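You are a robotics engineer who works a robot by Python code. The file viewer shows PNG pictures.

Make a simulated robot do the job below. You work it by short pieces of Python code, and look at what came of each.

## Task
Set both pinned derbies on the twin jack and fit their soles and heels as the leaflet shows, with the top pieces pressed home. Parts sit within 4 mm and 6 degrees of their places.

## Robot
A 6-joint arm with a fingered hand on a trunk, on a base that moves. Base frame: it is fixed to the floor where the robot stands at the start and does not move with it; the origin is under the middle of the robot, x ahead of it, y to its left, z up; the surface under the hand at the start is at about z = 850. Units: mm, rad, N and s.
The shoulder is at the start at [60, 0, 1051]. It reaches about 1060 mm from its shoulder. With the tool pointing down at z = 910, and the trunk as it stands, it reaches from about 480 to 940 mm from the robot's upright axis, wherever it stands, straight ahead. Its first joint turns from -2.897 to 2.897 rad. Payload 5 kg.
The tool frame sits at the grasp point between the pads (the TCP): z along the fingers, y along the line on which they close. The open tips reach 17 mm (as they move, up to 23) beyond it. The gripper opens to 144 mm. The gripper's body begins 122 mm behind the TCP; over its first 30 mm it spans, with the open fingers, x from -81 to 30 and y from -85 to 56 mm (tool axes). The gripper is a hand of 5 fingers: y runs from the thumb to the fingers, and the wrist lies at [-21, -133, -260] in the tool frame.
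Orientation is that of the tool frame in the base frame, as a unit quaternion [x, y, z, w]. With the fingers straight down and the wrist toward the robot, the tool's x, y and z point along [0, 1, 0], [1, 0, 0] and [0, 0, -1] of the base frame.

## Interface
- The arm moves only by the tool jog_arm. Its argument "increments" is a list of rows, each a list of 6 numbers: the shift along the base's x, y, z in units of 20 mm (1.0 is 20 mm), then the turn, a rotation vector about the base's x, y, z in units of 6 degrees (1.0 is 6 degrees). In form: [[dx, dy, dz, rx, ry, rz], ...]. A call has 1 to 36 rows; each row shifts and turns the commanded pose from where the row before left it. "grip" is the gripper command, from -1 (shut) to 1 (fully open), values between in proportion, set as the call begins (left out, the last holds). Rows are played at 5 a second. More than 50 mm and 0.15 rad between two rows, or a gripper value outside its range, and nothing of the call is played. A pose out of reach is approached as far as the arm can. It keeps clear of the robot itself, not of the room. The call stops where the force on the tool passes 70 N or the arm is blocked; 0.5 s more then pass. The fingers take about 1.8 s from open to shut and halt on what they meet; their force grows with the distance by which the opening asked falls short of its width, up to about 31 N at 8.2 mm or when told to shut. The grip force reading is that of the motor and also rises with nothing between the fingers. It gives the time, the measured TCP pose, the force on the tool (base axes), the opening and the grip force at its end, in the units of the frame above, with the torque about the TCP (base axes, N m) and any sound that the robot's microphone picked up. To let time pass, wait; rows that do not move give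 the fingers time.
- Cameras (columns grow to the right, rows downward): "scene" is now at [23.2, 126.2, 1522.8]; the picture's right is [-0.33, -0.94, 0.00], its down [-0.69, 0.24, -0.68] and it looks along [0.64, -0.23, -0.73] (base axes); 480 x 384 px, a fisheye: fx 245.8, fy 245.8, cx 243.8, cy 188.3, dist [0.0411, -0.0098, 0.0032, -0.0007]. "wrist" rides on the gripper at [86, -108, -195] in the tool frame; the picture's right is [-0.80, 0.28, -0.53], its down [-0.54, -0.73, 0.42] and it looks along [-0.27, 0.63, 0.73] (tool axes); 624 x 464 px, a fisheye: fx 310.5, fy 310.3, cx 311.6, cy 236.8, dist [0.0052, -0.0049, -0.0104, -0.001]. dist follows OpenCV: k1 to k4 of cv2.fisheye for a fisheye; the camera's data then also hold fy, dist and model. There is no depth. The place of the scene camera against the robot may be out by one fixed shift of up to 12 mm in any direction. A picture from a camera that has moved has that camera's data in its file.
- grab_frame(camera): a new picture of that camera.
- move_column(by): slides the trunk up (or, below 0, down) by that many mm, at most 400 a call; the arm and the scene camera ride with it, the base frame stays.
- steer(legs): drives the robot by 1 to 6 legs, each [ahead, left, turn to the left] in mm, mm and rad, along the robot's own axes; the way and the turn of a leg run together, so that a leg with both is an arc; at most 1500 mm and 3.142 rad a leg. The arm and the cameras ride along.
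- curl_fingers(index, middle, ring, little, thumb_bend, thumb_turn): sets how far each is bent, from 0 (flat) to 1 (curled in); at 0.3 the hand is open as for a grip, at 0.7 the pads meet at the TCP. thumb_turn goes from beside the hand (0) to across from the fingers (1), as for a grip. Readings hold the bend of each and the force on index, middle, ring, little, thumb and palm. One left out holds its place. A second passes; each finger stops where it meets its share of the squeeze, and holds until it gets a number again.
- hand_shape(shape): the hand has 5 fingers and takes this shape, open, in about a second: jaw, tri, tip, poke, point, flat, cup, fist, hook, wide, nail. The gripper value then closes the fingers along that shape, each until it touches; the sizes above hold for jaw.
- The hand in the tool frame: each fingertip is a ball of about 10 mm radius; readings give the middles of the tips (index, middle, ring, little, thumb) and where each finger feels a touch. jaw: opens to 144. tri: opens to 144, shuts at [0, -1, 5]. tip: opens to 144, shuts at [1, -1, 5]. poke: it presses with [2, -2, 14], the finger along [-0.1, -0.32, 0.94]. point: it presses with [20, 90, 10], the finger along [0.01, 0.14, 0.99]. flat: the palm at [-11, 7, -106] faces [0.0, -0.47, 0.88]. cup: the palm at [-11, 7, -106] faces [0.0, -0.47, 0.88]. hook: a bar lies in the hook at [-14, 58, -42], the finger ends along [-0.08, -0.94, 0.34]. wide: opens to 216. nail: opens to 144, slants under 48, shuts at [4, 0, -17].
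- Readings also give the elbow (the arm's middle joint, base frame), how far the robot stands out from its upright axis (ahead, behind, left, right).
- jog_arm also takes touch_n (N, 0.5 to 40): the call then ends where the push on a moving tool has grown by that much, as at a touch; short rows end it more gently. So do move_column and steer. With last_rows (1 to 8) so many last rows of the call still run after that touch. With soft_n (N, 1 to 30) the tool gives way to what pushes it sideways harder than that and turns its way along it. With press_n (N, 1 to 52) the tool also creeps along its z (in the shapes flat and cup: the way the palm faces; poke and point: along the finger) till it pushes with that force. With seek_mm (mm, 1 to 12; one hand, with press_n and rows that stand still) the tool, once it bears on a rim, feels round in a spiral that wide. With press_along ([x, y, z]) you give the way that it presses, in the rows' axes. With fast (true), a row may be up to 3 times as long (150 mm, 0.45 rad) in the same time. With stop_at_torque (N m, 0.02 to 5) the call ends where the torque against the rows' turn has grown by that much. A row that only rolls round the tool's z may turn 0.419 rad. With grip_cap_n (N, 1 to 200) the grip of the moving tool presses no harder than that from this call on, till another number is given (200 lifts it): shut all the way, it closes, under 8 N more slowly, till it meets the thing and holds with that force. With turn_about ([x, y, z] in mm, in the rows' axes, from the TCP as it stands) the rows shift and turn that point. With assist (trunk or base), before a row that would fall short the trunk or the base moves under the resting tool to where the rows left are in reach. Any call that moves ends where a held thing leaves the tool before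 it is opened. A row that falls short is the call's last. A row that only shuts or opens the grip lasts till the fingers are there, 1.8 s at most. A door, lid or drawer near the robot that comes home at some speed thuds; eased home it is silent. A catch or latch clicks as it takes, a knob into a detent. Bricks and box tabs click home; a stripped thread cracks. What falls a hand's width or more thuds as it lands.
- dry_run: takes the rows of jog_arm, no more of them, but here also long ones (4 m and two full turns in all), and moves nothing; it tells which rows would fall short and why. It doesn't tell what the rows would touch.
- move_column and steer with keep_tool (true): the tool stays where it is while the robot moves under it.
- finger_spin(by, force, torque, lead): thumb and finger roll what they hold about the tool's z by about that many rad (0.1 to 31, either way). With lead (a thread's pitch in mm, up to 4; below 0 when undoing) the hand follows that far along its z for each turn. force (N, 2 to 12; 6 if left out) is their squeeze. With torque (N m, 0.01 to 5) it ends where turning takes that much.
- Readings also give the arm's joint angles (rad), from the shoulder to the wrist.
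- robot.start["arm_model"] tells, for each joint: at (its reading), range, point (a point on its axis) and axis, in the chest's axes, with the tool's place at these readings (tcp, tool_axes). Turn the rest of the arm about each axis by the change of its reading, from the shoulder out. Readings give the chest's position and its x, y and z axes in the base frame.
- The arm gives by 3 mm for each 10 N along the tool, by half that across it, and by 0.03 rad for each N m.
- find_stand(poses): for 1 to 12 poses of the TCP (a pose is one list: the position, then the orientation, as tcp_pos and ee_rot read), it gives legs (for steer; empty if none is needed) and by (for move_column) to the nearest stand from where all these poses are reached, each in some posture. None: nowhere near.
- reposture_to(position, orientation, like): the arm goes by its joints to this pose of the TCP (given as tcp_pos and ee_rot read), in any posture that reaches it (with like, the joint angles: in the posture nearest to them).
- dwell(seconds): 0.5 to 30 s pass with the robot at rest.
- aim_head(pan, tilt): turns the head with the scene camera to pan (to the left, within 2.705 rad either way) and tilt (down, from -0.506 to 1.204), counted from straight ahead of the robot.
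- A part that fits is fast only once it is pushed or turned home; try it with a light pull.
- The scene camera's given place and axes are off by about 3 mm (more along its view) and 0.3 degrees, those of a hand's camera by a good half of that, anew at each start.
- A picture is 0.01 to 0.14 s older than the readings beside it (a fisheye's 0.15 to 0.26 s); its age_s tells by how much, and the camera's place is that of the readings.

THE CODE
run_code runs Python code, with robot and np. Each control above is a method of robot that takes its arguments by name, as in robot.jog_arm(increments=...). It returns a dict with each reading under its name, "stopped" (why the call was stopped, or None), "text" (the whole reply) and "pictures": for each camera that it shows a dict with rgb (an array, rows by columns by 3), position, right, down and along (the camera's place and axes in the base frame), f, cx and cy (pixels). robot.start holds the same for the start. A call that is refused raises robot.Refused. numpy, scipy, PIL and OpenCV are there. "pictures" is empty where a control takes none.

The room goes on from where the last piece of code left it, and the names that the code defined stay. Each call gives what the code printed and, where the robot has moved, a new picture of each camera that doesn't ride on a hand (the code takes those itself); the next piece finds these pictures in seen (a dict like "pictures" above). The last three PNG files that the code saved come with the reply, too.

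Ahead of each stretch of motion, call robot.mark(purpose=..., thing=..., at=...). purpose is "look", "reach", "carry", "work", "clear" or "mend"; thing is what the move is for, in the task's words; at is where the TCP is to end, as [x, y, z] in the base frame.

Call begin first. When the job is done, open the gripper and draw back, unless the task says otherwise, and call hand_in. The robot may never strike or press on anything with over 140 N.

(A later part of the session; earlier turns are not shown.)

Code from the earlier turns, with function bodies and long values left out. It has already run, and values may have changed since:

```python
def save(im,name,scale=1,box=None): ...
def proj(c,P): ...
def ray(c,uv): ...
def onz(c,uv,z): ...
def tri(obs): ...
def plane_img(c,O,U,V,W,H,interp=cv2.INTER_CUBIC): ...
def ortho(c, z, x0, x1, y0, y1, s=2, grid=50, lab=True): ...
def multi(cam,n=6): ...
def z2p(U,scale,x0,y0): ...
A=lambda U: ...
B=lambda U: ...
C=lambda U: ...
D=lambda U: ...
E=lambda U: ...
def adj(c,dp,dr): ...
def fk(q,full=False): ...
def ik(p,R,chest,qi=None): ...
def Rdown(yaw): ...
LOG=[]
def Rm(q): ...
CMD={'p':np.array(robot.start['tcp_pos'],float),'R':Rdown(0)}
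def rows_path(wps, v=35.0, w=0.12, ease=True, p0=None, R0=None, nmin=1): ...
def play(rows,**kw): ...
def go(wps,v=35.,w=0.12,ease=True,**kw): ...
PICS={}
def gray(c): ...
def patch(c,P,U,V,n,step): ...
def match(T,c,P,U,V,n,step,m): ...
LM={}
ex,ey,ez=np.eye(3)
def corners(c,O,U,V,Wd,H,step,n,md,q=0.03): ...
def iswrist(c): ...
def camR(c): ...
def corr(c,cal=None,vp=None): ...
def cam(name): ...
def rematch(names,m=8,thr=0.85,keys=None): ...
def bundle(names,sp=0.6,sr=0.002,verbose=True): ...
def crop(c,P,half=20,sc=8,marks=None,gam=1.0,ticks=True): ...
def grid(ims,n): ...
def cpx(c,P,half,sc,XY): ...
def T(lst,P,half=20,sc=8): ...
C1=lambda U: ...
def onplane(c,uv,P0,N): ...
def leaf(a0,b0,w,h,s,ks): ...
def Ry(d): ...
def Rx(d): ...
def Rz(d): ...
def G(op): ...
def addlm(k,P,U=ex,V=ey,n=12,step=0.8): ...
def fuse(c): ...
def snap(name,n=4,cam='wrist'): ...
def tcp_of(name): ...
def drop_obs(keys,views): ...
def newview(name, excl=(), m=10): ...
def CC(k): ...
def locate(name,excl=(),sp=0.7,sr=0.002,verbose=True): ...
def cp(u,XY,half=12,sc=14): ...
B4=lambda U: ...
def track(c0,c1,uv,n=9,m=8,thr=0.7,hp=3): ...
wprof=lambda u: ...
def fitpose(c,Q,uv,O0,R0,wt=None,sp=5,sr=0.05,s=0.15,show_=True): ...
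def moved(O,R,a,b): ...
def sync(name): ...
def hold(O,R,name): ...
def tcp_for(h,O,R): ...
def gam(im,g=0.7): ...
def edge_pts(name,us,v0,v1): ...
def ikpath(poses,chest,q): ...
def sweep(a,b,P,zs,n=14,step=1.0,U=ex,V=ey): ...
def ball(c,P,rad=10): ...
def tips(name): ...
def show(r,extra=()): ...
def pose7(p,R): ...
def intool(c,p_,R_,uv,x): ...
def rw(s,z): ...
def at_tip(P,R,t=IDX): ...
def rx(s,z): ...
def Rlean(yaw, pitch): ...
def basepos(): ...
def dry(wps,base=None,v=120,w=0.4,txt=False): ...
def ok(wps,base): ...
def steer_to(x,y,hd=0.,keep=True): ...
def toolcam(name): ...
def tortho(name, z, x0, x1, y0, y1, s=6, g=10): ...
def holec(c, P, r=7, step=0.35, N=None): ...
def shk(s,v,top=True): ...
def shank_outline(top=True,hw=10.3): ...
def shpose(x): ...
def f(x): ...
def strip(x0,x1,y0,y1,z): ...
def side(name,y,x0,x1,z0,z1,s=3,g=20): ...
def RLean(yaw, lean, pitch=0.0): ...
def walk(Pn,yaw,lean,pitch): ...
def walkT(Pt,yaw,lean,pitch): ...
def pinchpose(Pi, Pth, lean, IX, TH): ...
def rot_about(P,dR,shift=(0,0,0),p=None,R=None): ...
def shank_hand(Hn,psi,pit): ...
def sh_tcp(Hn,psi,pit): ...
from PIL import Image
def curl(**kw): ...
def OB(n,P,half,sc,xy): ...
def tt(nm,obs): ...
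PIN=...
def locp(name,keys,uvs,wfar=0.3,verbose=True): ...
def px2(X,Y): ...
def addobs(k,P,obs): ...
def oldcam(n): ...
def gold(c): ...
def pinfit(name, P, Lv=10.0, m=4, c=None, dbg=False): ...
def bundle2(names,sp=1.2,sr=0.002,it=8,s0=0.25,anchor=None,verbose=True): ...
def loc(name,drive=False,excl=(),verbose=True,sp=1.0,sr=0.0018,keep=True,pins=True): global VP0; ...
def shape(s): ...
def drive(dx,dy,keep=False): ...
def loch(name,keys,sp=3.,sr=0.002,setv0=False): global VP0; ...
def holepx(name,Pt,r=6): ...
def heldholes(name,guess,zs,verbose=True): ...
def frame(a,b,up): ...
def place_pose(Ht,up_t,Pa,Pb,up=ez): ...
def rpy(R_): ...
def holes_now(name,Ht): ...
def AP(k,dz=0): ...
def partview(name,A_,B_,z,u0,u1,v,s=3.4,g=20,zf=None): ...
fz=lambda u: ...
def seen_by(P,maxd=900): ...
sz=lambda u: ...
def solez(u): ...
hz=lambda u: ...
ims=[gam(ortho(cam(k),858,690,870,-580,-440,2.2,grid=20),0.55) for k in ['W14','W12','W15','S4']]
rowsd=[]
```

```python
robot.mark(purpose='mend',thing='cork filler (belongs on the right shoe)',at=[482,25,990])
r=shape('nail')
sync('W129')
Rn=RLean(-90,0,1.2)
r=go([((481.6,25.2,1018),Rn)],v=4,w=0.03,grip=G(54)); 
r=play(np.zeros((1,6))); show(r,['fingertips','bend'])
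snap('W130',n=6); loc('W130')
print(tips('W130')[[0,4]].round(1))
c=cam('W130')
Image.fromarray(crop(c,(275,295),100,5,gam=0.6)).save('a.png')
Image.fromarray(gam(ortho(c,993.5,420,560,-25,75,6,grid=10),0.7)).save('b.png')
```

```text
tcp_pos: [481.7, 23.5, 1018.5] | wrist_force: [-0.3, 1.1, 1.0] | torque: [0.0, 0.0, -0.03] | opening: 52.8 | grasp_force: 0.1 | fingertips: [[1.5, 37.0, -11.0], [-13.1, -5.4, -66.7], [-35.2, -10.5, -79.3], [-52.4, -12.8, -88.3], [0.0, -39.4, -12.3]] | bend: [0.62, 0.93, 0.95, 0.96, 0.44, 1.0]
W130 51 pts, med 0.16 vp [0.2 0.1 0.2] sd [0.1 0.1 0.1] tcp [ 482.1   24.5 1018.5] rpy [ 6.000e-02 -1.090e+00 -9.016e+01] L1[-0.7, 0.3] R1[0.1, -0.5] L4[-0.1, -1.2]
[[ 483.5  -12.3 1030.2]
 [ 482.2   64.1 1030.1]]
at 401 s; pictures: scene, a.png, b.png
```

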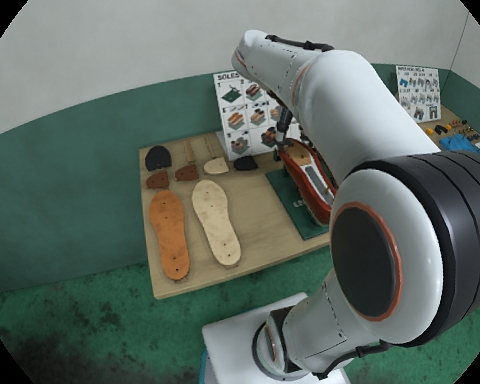

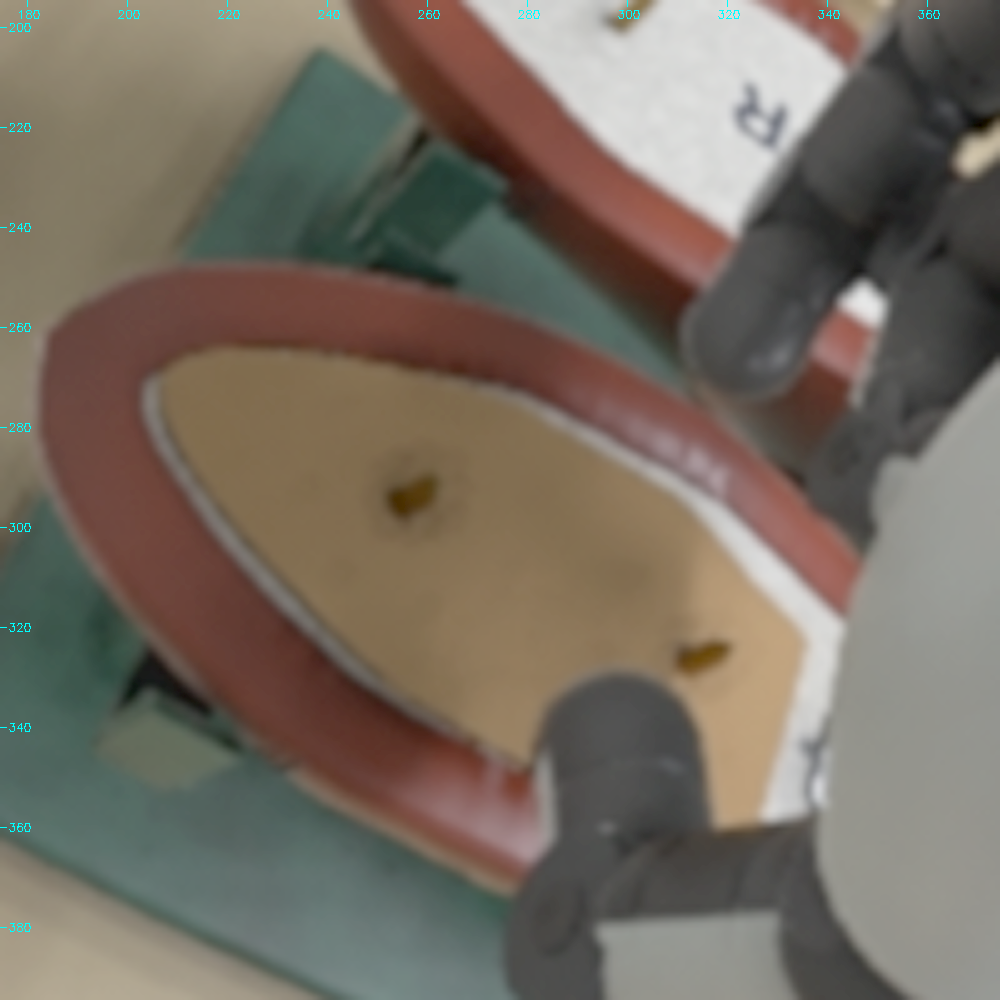

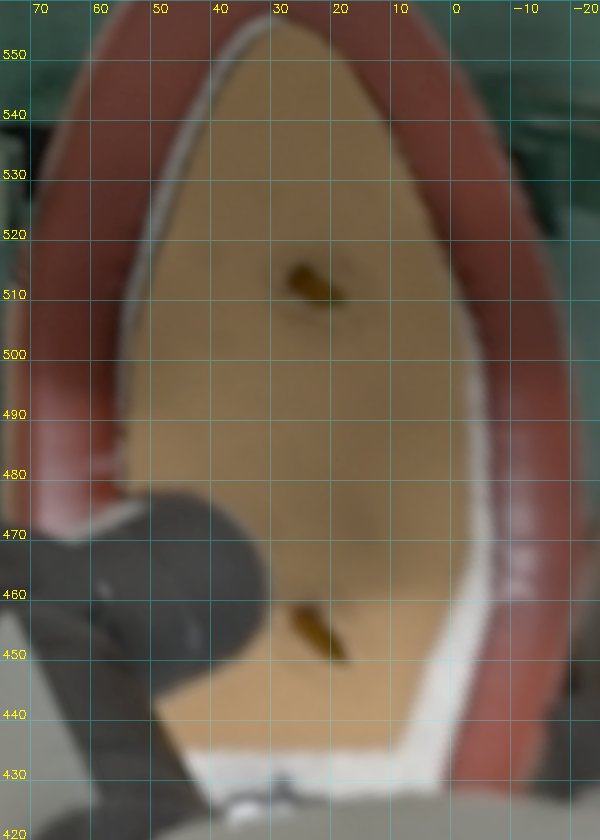

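```python
sync('W130')
r=go([((485.3,24.1,996),Rn)],v=10,grip=G(51)); show(r,['fingertips'])
snap('W131',n=4); loc('W131'); print(tips('W131')[[0,4]].round(1))
sync('W131'); t_=tips('W131'); dy=24.9-((t_[0,1]+t_[4,1])/2-0.5); print(dy)
r=go([(CMD['p']+[485.3-CMD['p'][0],dy,-3],Rn),(CMD['p']+[485.3-CMD['p'][0],dy,-13],Rn)],v=3,touch_n=5); show(r,['fingertips','touch','finger forces'])
snap('W132',n=6); loc('W132'); print(tips('W132')[[0,4]].round(1))
Image.fromarray(crop(cam('W132'),(295,300),70,7,gam=0.6)).save('a.png')
```

```text
tcp_pos: [486.2, 23.8, 996.0] | wrist_force: [-0.3, -0.1, -0.2] | torque: [-0.01, 0.02, 0.02] | opening: 50.8 | grasp_force: 0.1 | fingertips: [[0.3, 36.4, -13.6], [-13.1, -5.4, -66.7], [-35.2, -10.5, -79.3], [-52.4, -12.8, -88.3], [0.7, -37.2, -14.8]]
W131 49 pts, med 0.17 vp [-1.   0.8  3.8] sd [0.1 0.1 0.1] tcp [ 485.6   24.2 1000. ] rpy [ -0.16  -1.07 -89.75] L1[-1.2, 0.0] R1[0.1, -0.4] L4[0.0, -1.3]
[[ 486.1  -11.9 1014.3]
 [ 486.2   61.7 1014.1]]
0.5145646456704966
stopped: stopped in row 6: the force on the tool changed by as much as was asked; the commanded pose now lies on the row's line, as far along as the tool got | tcp_pos: [483.1, 23.1, 988.1] | wrist_force: [0.4, 0.1, 2.5] | torque: [0.1, -0.03, -0.05] | opening: 50.8 | grasp_force: 0.0 | fingertips: [[0.3, 36.4, -13.6], [-13.1, -5.4, -66.7], [-35.2, -10.5, -79.3], [-52.4, -12.8, -88.3], [2.1, -37.2, -14.7]] | touch: [None, None, None, None, [-3.7, -29.7, -2.4]] | finger forces: [0.0, 0.1, 0.1, 0.0, 2.8, 0.0]
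W132 39 pts, med 0.14 vp [ 1.6  0.7 -0.2] sd [0.1 0.1 0.1] tcp [485.3  24.6 987.3] rpy [ -0.16  -1.3  -89.99] L1[-1.5, 0.3] R1[-0.1, -0.2] L4[0.1, -1.3]
[[ 485.7  -11.5 1001.7]
 [ 487.5   62.1 1001.2]]
at 403 s; pictures: scene, a.png
```

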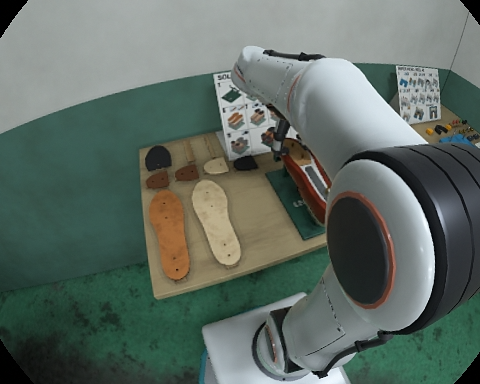

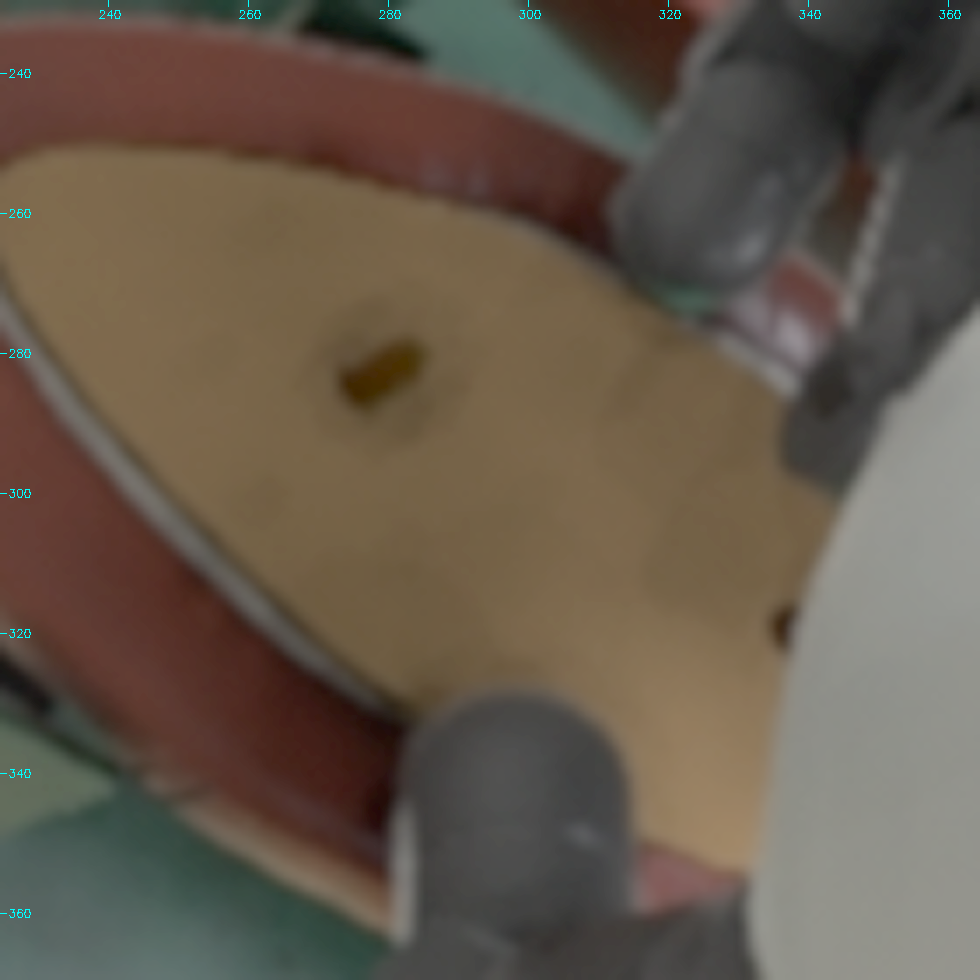

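```python
sync('W132')
Pth=CMD['p']+CMD['R']@np.array([0,-30,-2.4])
pe,Re=rot_about(Pth,Rx(1.8),(0,0,-1.0)); print(rpy(Re),pe.round(1))
r=play(np.vstack([rows_path([(pe,Re)],v=3,w=0.02),np.zeros((2,6))]),press_n=5); show(r,['touch','finger forces'])
r=play(np.zeros((6,6)),grip=G(36),grip_cap_n=6,press_n=5); show(r,['fingertips','touch','finger forces'])
snap('W133',n=6); loc('W133'); print(tips('W133')[[0,4]].round(1))
Image.fromarray(crop(cam('W133'),(295,300),70,7,gam=0.6)).save('a.png')
```

```text
[ -0.16   0.5  -89.99] [485.3  24.6 985.4]
tcp_pos: [483.4, 22.6, 987.7] | wrist_force: [0.5, -0.7, 4.9] | torque: [-0.03, -0.03, -0.01] | opening: 50.4 | grasp_force: 0.1 | touch: [[5.6, 30.9, -1.6], None, None, None, [-4.2, -30.6, -3.3]] | finger forces: [2.8, 0.0, 0.0, 0.0, 2.4, 0.2]
tcp_pos: [484.5, 23.3, 986.0] | wrist_force: [-2.0, 1.4, 4.5] | torque: [-0.03, -0.03, -0.03] | opening: 49.4 | grasp_force: 5.8 | fingertips: [[1.4, 33.9, -15.0], [-11.9, -5.2, -81.7], [-35.0, -8.2, -92.5], [-52.4, -8.0, -98.5], [0.6, -35.5, -15.7]] | touch: [[-0.2, 28.4, -6.1], None, None, None, [-4.4, -28.7, -4.9]] | finger forces: [6.6, 0.0, 0.0, 0.0, 6.5, 0.0]
W133 44 pts, med 0.16 vp [-0.   0.7  0. ] sd [0.1 0.1 0.1] tcp [484.7  24.5 985.7] rpy [ -0.13   0.16 -90.04] L1[-1.9, 0.7] R1[0.6, -1.1] L4[-0.0, -1.3]
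[[ 486.1   -9.4 1000.6]
 [ 485.4   60.  1001.5]]
at 406 s; pictures: scene, a.png
```

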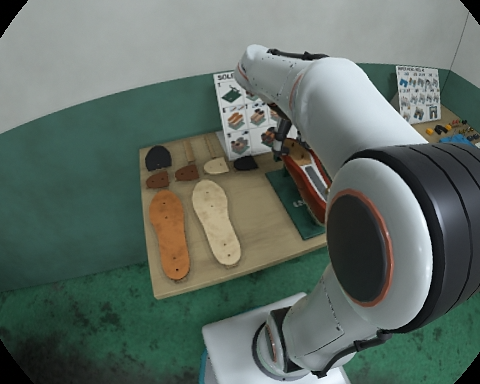

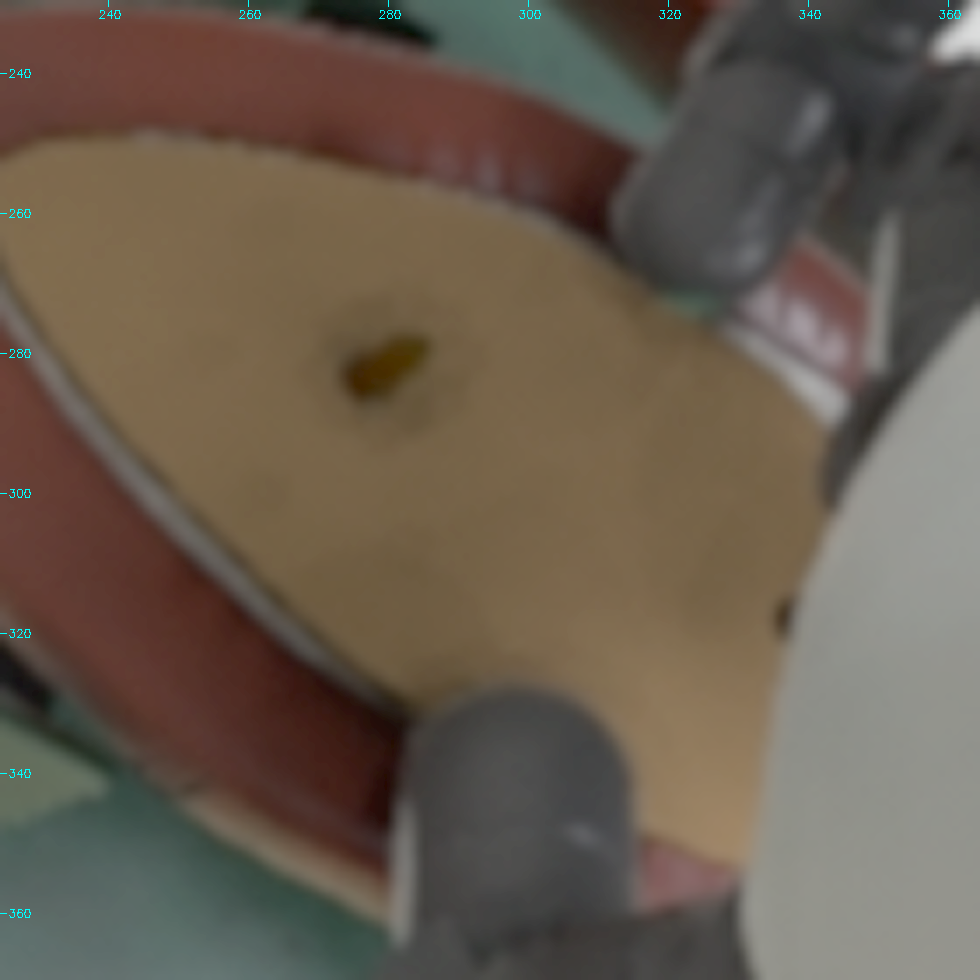

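```python
r=play([[0,0,.1,0,0,0]]*2+[[0,0,.2,0,0,0]]*5); show(r,['fingertips','touch','finger forces'])
snap('W134',n=6); loc('W134',excl=('L1','L2'))
Image.fromarray(crop(cam('W134'),(275,285),100,5,gam=0.6)).save('a.png')
Image.fromarray(gam(np.vstack([tortho(k,-8,-50,90,-40,40,6) for k in ('W133','W134')]),0.7)).save('b.png')
```

```text
tcp_pos: [483.8, 23.7, 1007.0] | wrist_force: [0.4, 0.8, 0.0] | torque: [-0.01, -0.03, -0.01] | opening: 49.4 | grasp_force: 6.5 | fingertips: [[1.4, 33.9, -15.0], [-11.8, -4.0, -82.2], [-35.8, -7.1, -92.4], [-51.6, -8.3, -100.6], [2.3, -36.5, -15.7]] | touch: [[-4.6, 29.0, -5.9], None, None, None, [-4.3, -28.8, -4.8]] | finger forces: [4.5, 0.0, 0.0, 0.0, 4.6, 0.0]
W134 46 pts, med 0.16 vp [-0.3 -0.2 -1.2] sd [0.1 0.1 0.2] tcp [ 484.2   24.1 1005.9] rpy [ -0.25   0.21 -89.99] R1[0.1, -0.3] L4[-0.6, -1.7]
at 408 s; pictures: scene, a.png, b.png
```

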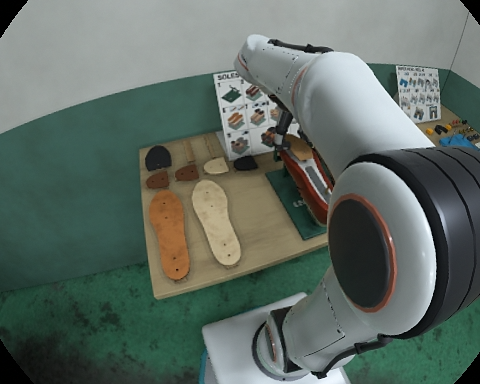

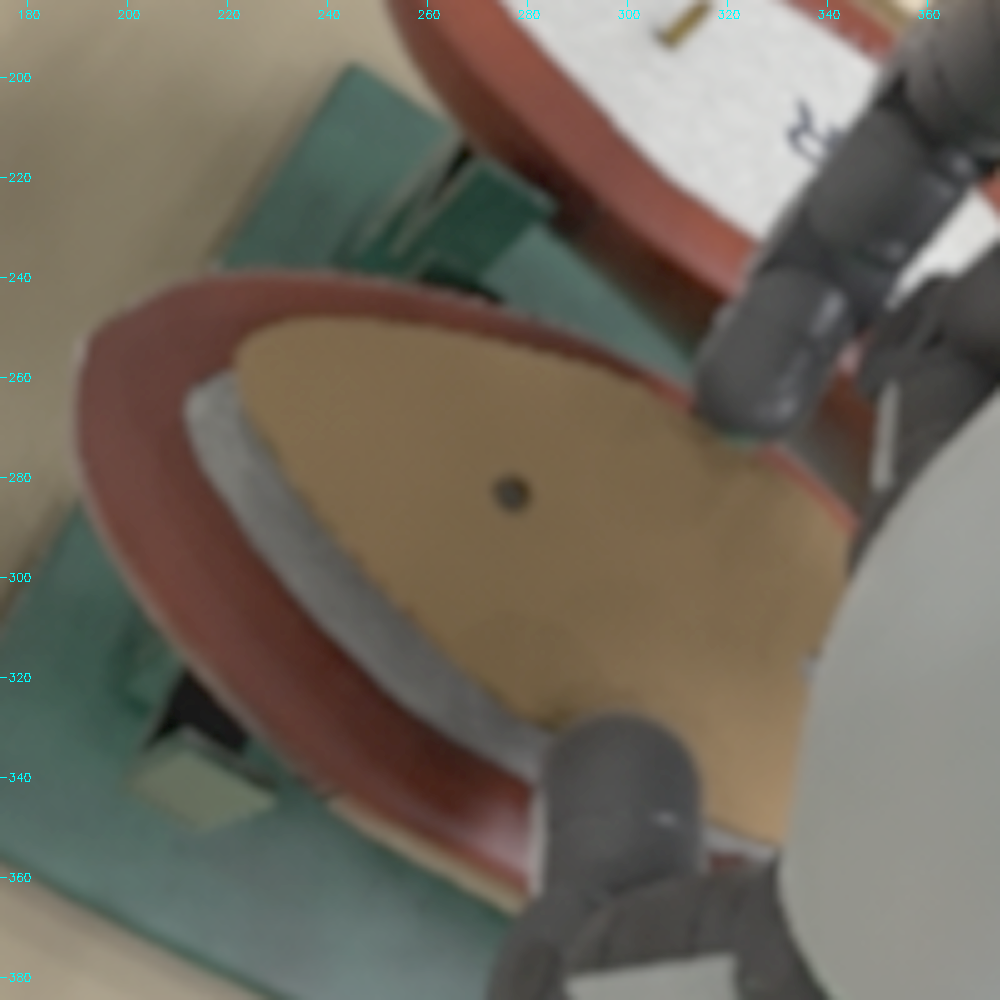

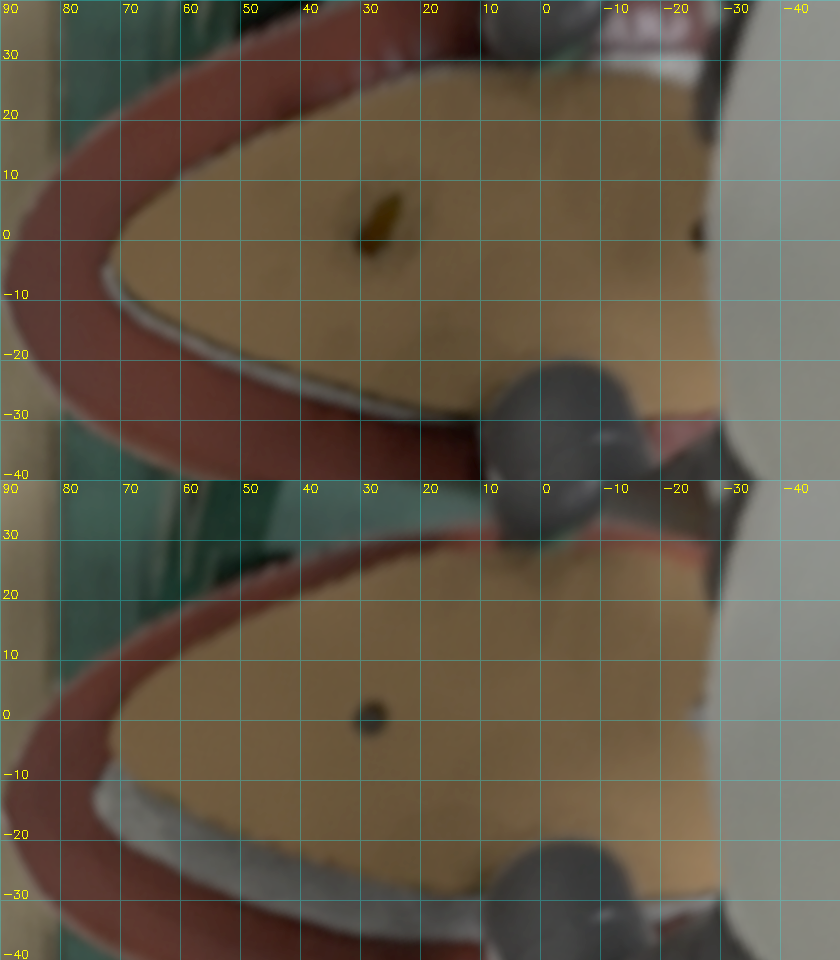

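```python
p_,R_=tcp_of('W133'); Hs=(np.array([[*PIN['L1'][:2],991.8],[*PIN['L2'][:2],993.3]])-p_)@R_; print(Hs.round(1)); UPt=R_.T@ez
Hn=heldholes('W134',[(28,0)],[Hs[0,2]])
Hm=Hs.copy(); Hm[0]=Hn[0]; Hm[1,:2]=[Hn[0,0]-56.1,0.9]
sync('W134')
pH,RH=place_pose(Hm,UPt,AP('R1',3.3+3.6),AP('R2',3.3+4.4)); print(pH.round(1),rpy(RH))
robot.mark(purpose='mend',thing='cork filler to the right shoe',at=[float(x) for x in pH-[0,0,18]])
r=go([(CMD['p']+[0,-10,12],RH),(pH+[0,15,14],RH),(pH,RH)],v=22); show(r,['touch','finger forces'])
snap('W135',n=6); loc('W135',excl=('R1','R2'))
Hn=heldholes('W135',[(28,0)],[Hs[0,2]])
print(holes_now('W135',Hm).round(1),AP('R1'),AP('R2'))
c=cam('W135')
Image.fromarray(crop(c,(275,285),100,5,gam=0.7,marks=[(np.array([AP(k),AP(k,-15)]),(255,0,0),'l') for k in('R1','R2')])).save('a.png')
```

```text
[[ 28.    0.5  -6.2]
 [-28.2   0.7  -7.5]]
hole [27.6   1.36 -6.16] px [277.1 283.3] contrast 66 dia 6.0
spacings []
[ 484.9  -96.6 1004.8] [ 7.0e-02  1.6e-01 -8.9e+01]
tcp_pos: [485.0, -96.1, 1005.6] | wrist_force: [-0.8, -0.4, 0.2] | torque: [-0.01, 0.02, 0.02] | opening: 49.4 | grasp_force: 6.0 | touch: [[-4.7, 28.3, -6.1], None, None, None, [-4.3, -29.7, -5.3]] | finger forces: [4.6, 0.0, 0.0, 0.1, 4.6, 0.1]
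W135 35 pts, med 0.18 vp [-0.2 -0.3 -0.1] sd [0.1 0.1 0.1] tcp [ 486.1  -96.1 1005.3] rpy [  0.09   0.46 -89.04] L1[-2.5, 1.0] R4[0.0, -1.4]
hole [27.84  1.19 -6.16] px [276.7 283.3] contrast 80 dia 6.0
spacings []
[[ 513.7  -97.  1011.5]
 [ 457.6  -97.5 1012.8]] [ 512.47939754  -97.46367935 1004.1       ] [ 456.48638198  -97.98041405 1004.6       ]
at 410 s; pictures: scene, a.png
```

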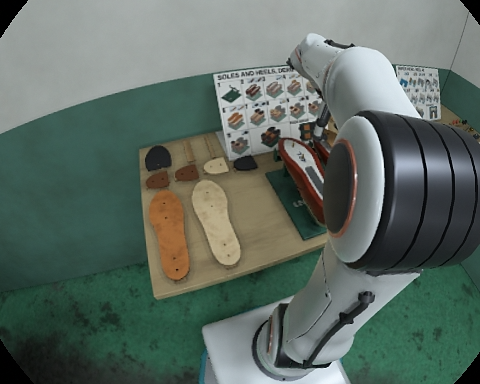

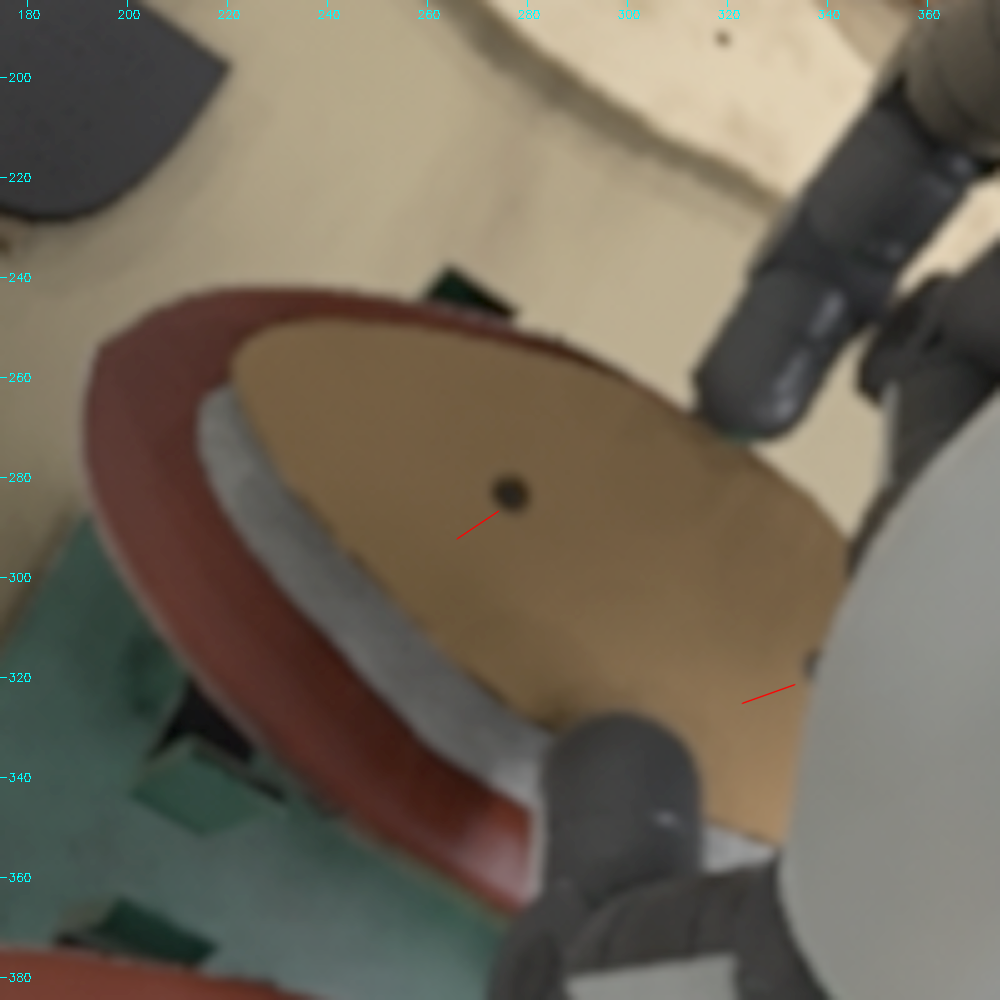

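```python
sync('W135')
p0=CMD['p'].copy()
r=go([(p0+[-1.4,-0.5,-2],CMD['R']),(p0+[-1.4,-0.5,-20.5],CMD['R'])],v=2.6,touch_n=3.5,ease=False); show(r,['touch','finger forces'])
snap('W136',n=6); loc('W136',excl=('R1','R2'))
print(holes_now('W136',Hm).round(1))
Image.fromarray(crop(cam('W136'),(275,285),100,5,gam=0.7)).save('a.png')
```

```text
stopped: stopped in row 5: the force on the tool changed by as much as was asked; the commanded pose now lies on the row's line, as far along as the tool got | tcp_pos: [484.0, -97.1, 1000.6] | wrist_force: [0.2, -0.8, 0.8] | torque: [-0.01, 0.0, 0.02] | opening: 49.4 | grasp_force: 5.7 | touch: [[-3.7, 29.0, -6.0], None, None, None, [-4.4, -28.7, -5.4]] | finger forces: [4.7, 0.1, 0.1, 0.0, 4.7, 0.0]
W136 36 pts, med 0.15 vp [ 0.1  0.7 -0.1] sd [0.1 0.1 0.1] tcp [ 484.4  -96.7 1000.4] rpy [  0.14   0.29 -89.03] L1[-2.7, 1.0] R4[-0.1, -1.3]
[[ 512.   -97.6 1006.7]
 [ 455.9  -98.1 1007.9]]
at 412 s; pictures: scene, a.png
```

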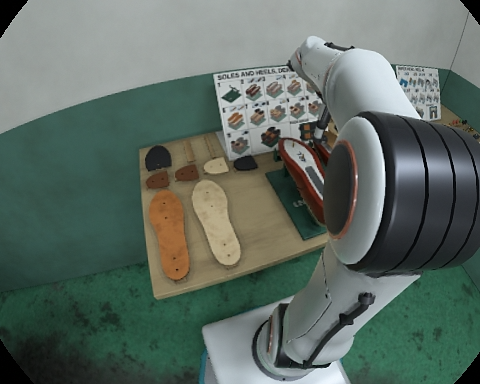

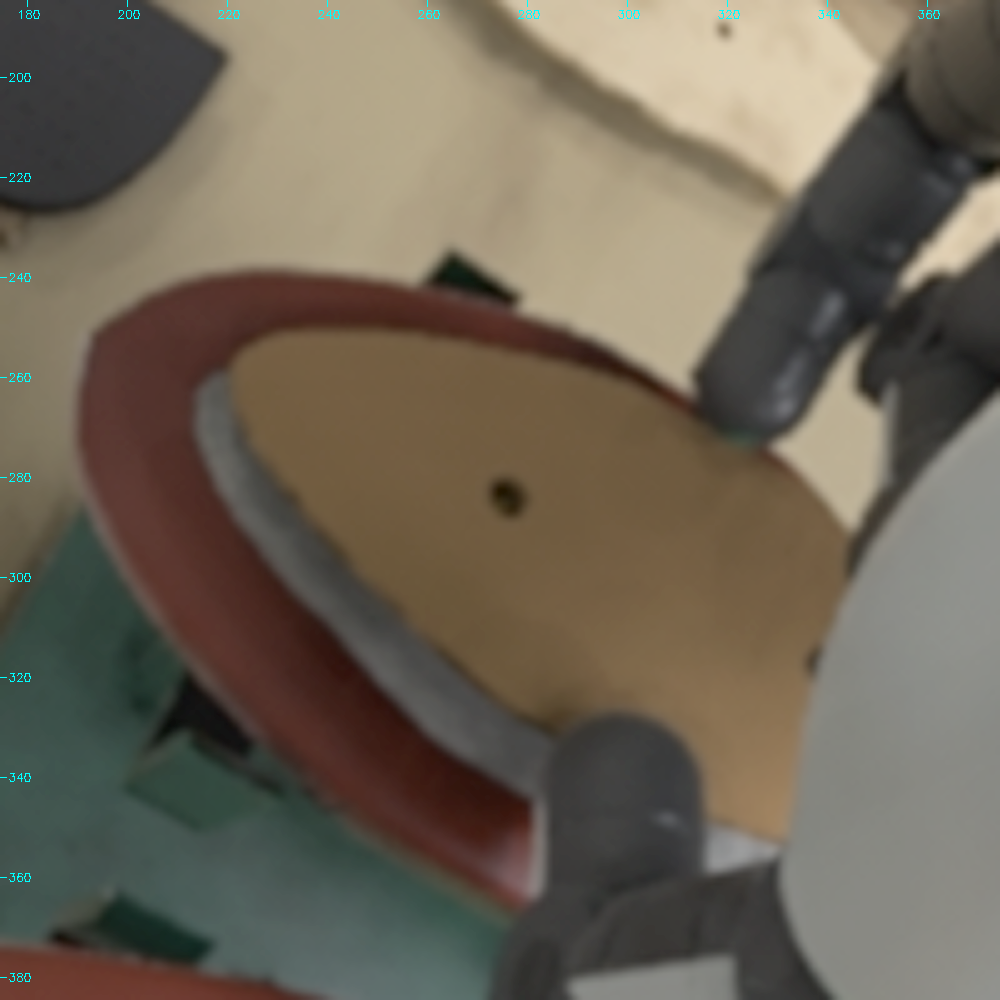

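```python
ims=[]
for n in ['W133','W135','W136']:
    c=cam(n); ks=('L1','L2') if n=='W133' else ('R1','R2')
    ims.append(np.hstack([crop(c,uv,12,16,gam=0.6,marks=[(np.array([AP(k),AP(k,-15)]),(255,0,0),'l')]) for uv,k in zip([(277,284),(336,318)],ks)]))
Image.fromarray(np.vstack(ims)).save('a.png')
print(LOG[-1][2]['text'])
```

```text
clock: 411.6
tcp_pos: [484.0, -97.1, 1000.6]
ee_rot: [1.0, 0.008, 0.002, -0.003]
wrist_force: [0.2, -0.8, 0.8]
torque: [-0.01, 0.0, 0.02]
opening: 49.4
grasp_force: 5.7
shape: nail
bend: [0.66, 1.0, 1.0, 1.0, 0.47, 1.0]
finger forces: [4.7, 0.1, 0.1, 0.0, 4.7, 0.0]
fingertips: [[1.4, 33.9, -15.0], [-11.8, -4.0, -82.2], [-35.8, -7.1, -92.4], [-51.6, -8.3, -100.6], [0.5, -36.5, -15.9]]
touch: [[-3.7, 29.0, -6.0], -, -, -, [-4.4, -28.7, -5.4]]
joint angles: [0.436, -0.033, 0.0, 1.806, -1.009, 1.34, 0.946]
elbow: [85.3, 206.2, 1308.5]
joints allow a turn about the tool's z of: [1.396, -2.793]
trunk travel left (down, up): [-361.0, 229.0]
robot x, y, heading: [4.3, 220.7, 0.003]
stands out: [583.0, 319.0, 319.0, 406.0]
chest position: [3.0, 220.1, 952.6]
chest axes: [[1.0, -0.0016, -0.0005], [0.0016, 1.0, 0.0001], [0.0005, -0.0001, 1.0]]
head pan, tilt: [-0.342, 0.82]
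stopped in row 5: the force on the tool changed by as much as was asked; the commanded pose now lies on the row's line, as far along as the tool got
at 412 s; pictures: a.png
```

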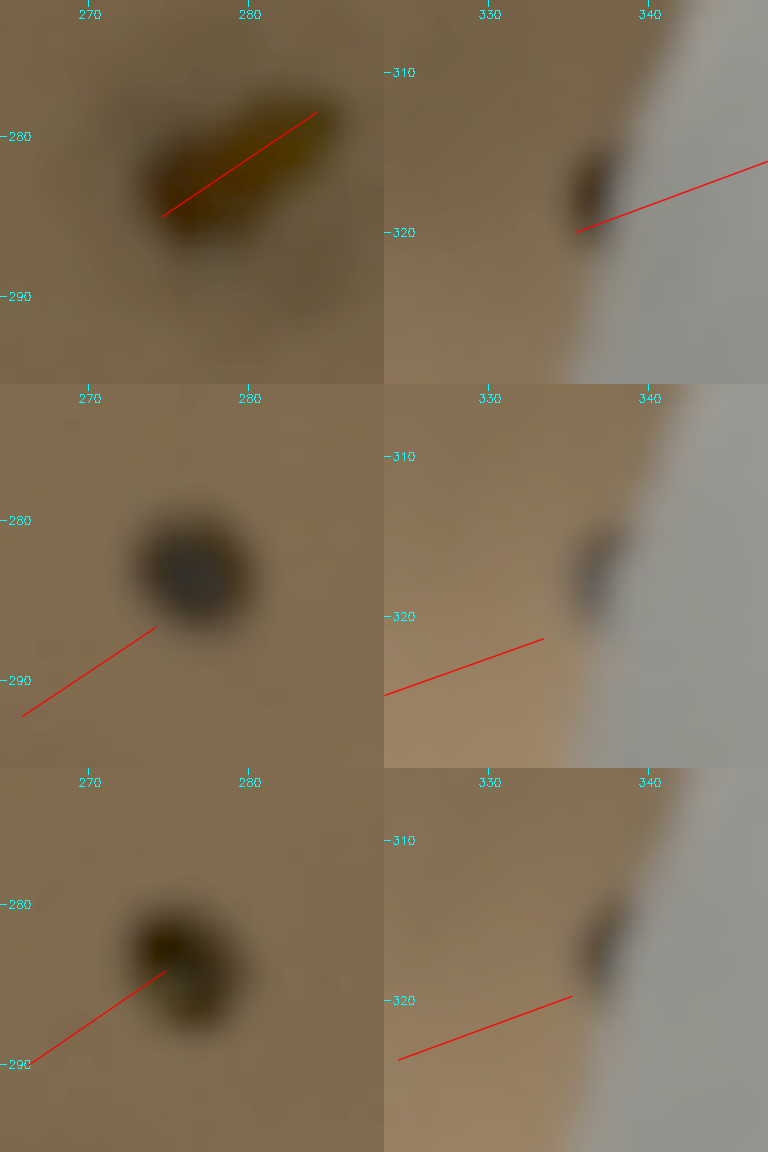

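```python
sync('W136')
p0=CMD['p'].copy()
r=go([(p0+[0.3,0,-16.5],CMD['R'])],v=2.8,touch_n=6,ease=False); show(r,['touch','finger forces'])
snap('W137',n=6); loc('W137',excl=('R1','R2'))
print(holes_now('W137',Hm).round(1))
Image.fromarray(crop(cam('W137'),(275,285),100,5,gam=0.7)).save('a.png')
```

```text
stopped: stopped in row 4: the force on the tool changed by as much as was asked; the commanded pose now lies on the row's line, as far along as the tool got | tcp_pos: [483.9, -96.9, 996.8] | wrist_force: [0.2, 1.1, 2.6] | torque: [0.01, -0.04, -0.02] | opening: 49.4 | grasp_force: 5.8 | touch: [[-3.2, 28.0, -7.1], None, None, None, [0.5, -28.8, -6.6]] | finger forces: [5.1, 0.0, 0.0, 0.0, 7.0, 0.1]
W137 34 pts, med 0.15 vp [ 0.1  0.1 -0.3] sd [0.1 0.1 0.2] tcp [484.9 -97.1 995.9] rpy [  0.15   0.29 -89.01] L1[-2.9, 1.0] R4[-0.3, -1.5]
[[ 512.5  -98.1 1002.2]
 [ 456.4  -98.6 1003.4]]
at 413 s; pictures: scene, a.png
```

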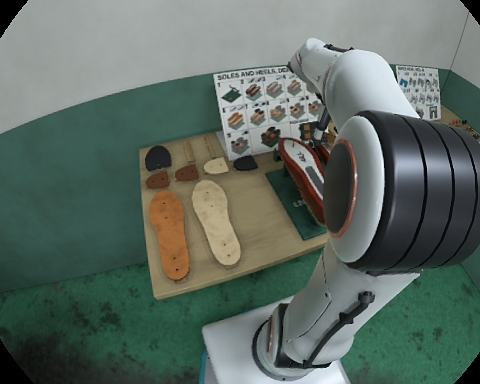

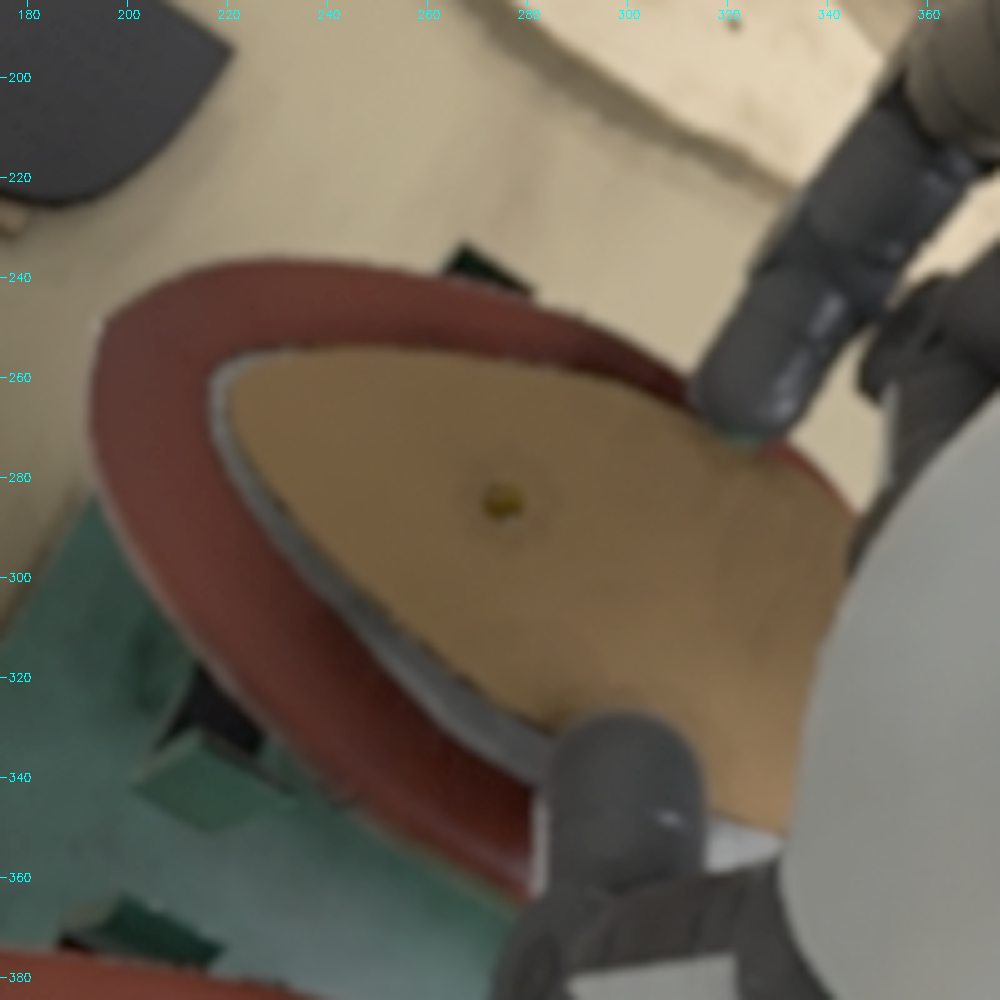

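```python
tc=toolcam('W135'); print(proj(tc,Hm).round(1))
print(onz(tc,np.array([338.6,318.2]),-7.5))
ims=[]
for n in ['W127','W129','W134','W135','W136','W137']:
    c=cam(n)
    ims.append(np.vstack([crop(c,PIN[k],12,8.5,gam=0.7,marks=[(np.array([AP(k),AP(k,-15)]),(255,0,0),'l')]) for k in ('L1','L2','R1','R3','R4')]))
Image.fromarray(np.hstack(ims)).save('a.png'); save(PICS['W137'],'b.png',2)
```

```text
[[277.1 283.3]
 [338.4 319. ]]
[-28.47155215   1.64365042  -7.5       ]
at 413 s; pictures: a.png, b.png
```

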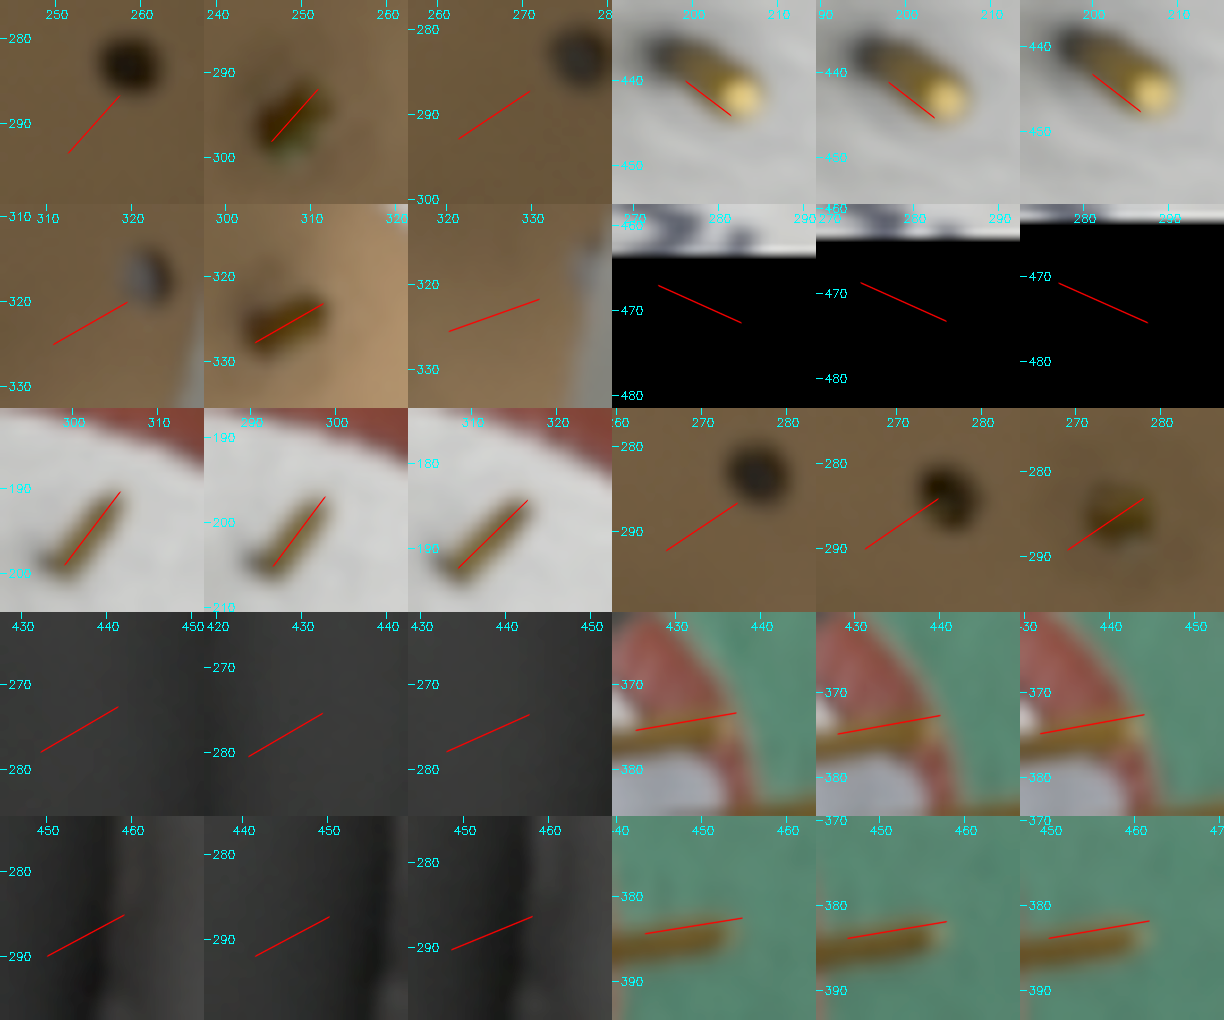

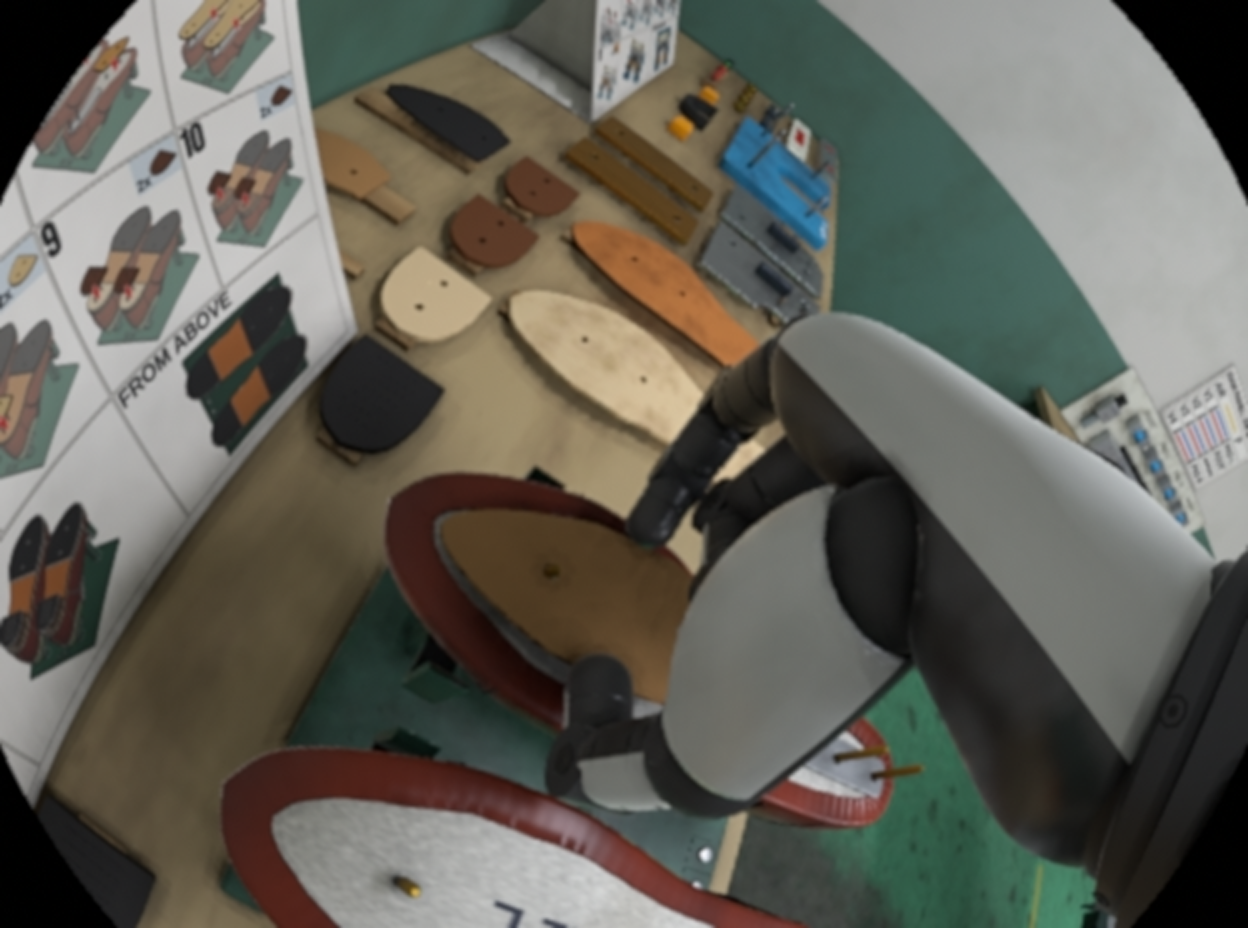

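```python
sync('W137')
Pf1=np.array([512.5,-97.5,1000.])
p1,R1_=rot_about(Pf1,Rz(-1.6),(-0.2,0.6,1.2)); print(p1-CMD['p'])
r=go([(p1,R1_)],v=1.2,w=0.015); 
r=go([(p1+[0,0,-12.5],R1_)],v=2.6,touch_n=5,ease=False); show(r,['touch','finger forces'])
snap('W138',n=6); loc('W138',excl=('R1','R2'))
print(holes_now('W138',Hm).round(1))
Image.fromarray(crop(cam('W138'),(275,285),100,5,gam=0.7)).save('a.png')
```

```text
[-0.17941887  1.37093958  1.2       ]
tcp_pos: [483.1, -95.9, 987.2] | wrist_force: [0.6, -0.4, 1.6] | torque: [-0.07, -0.02, 0.03] | opening: 49.4 | grasp_force: 4.5 | touch: [[-1.4, 29.0, -6.2], None, None, None, [1.2, -28.2, -7.2]] | finger forces: [7.9, 0.0, 0.1, 0.0, 6.7, 0.0]
W138 32 pts, med 0.17 vp [0.6 0.3 0.9] sd [0.1 0.1 0.1] tcp [483.5 -95.1 987.6] rpy [  0.14   0.33 -90.4 ] R4[-0.2, -1.1]
[[511.  -96.7 993.8]
 [454.9 -95.8 995.1]]
at 416 s; pictures: scene, a.png
```

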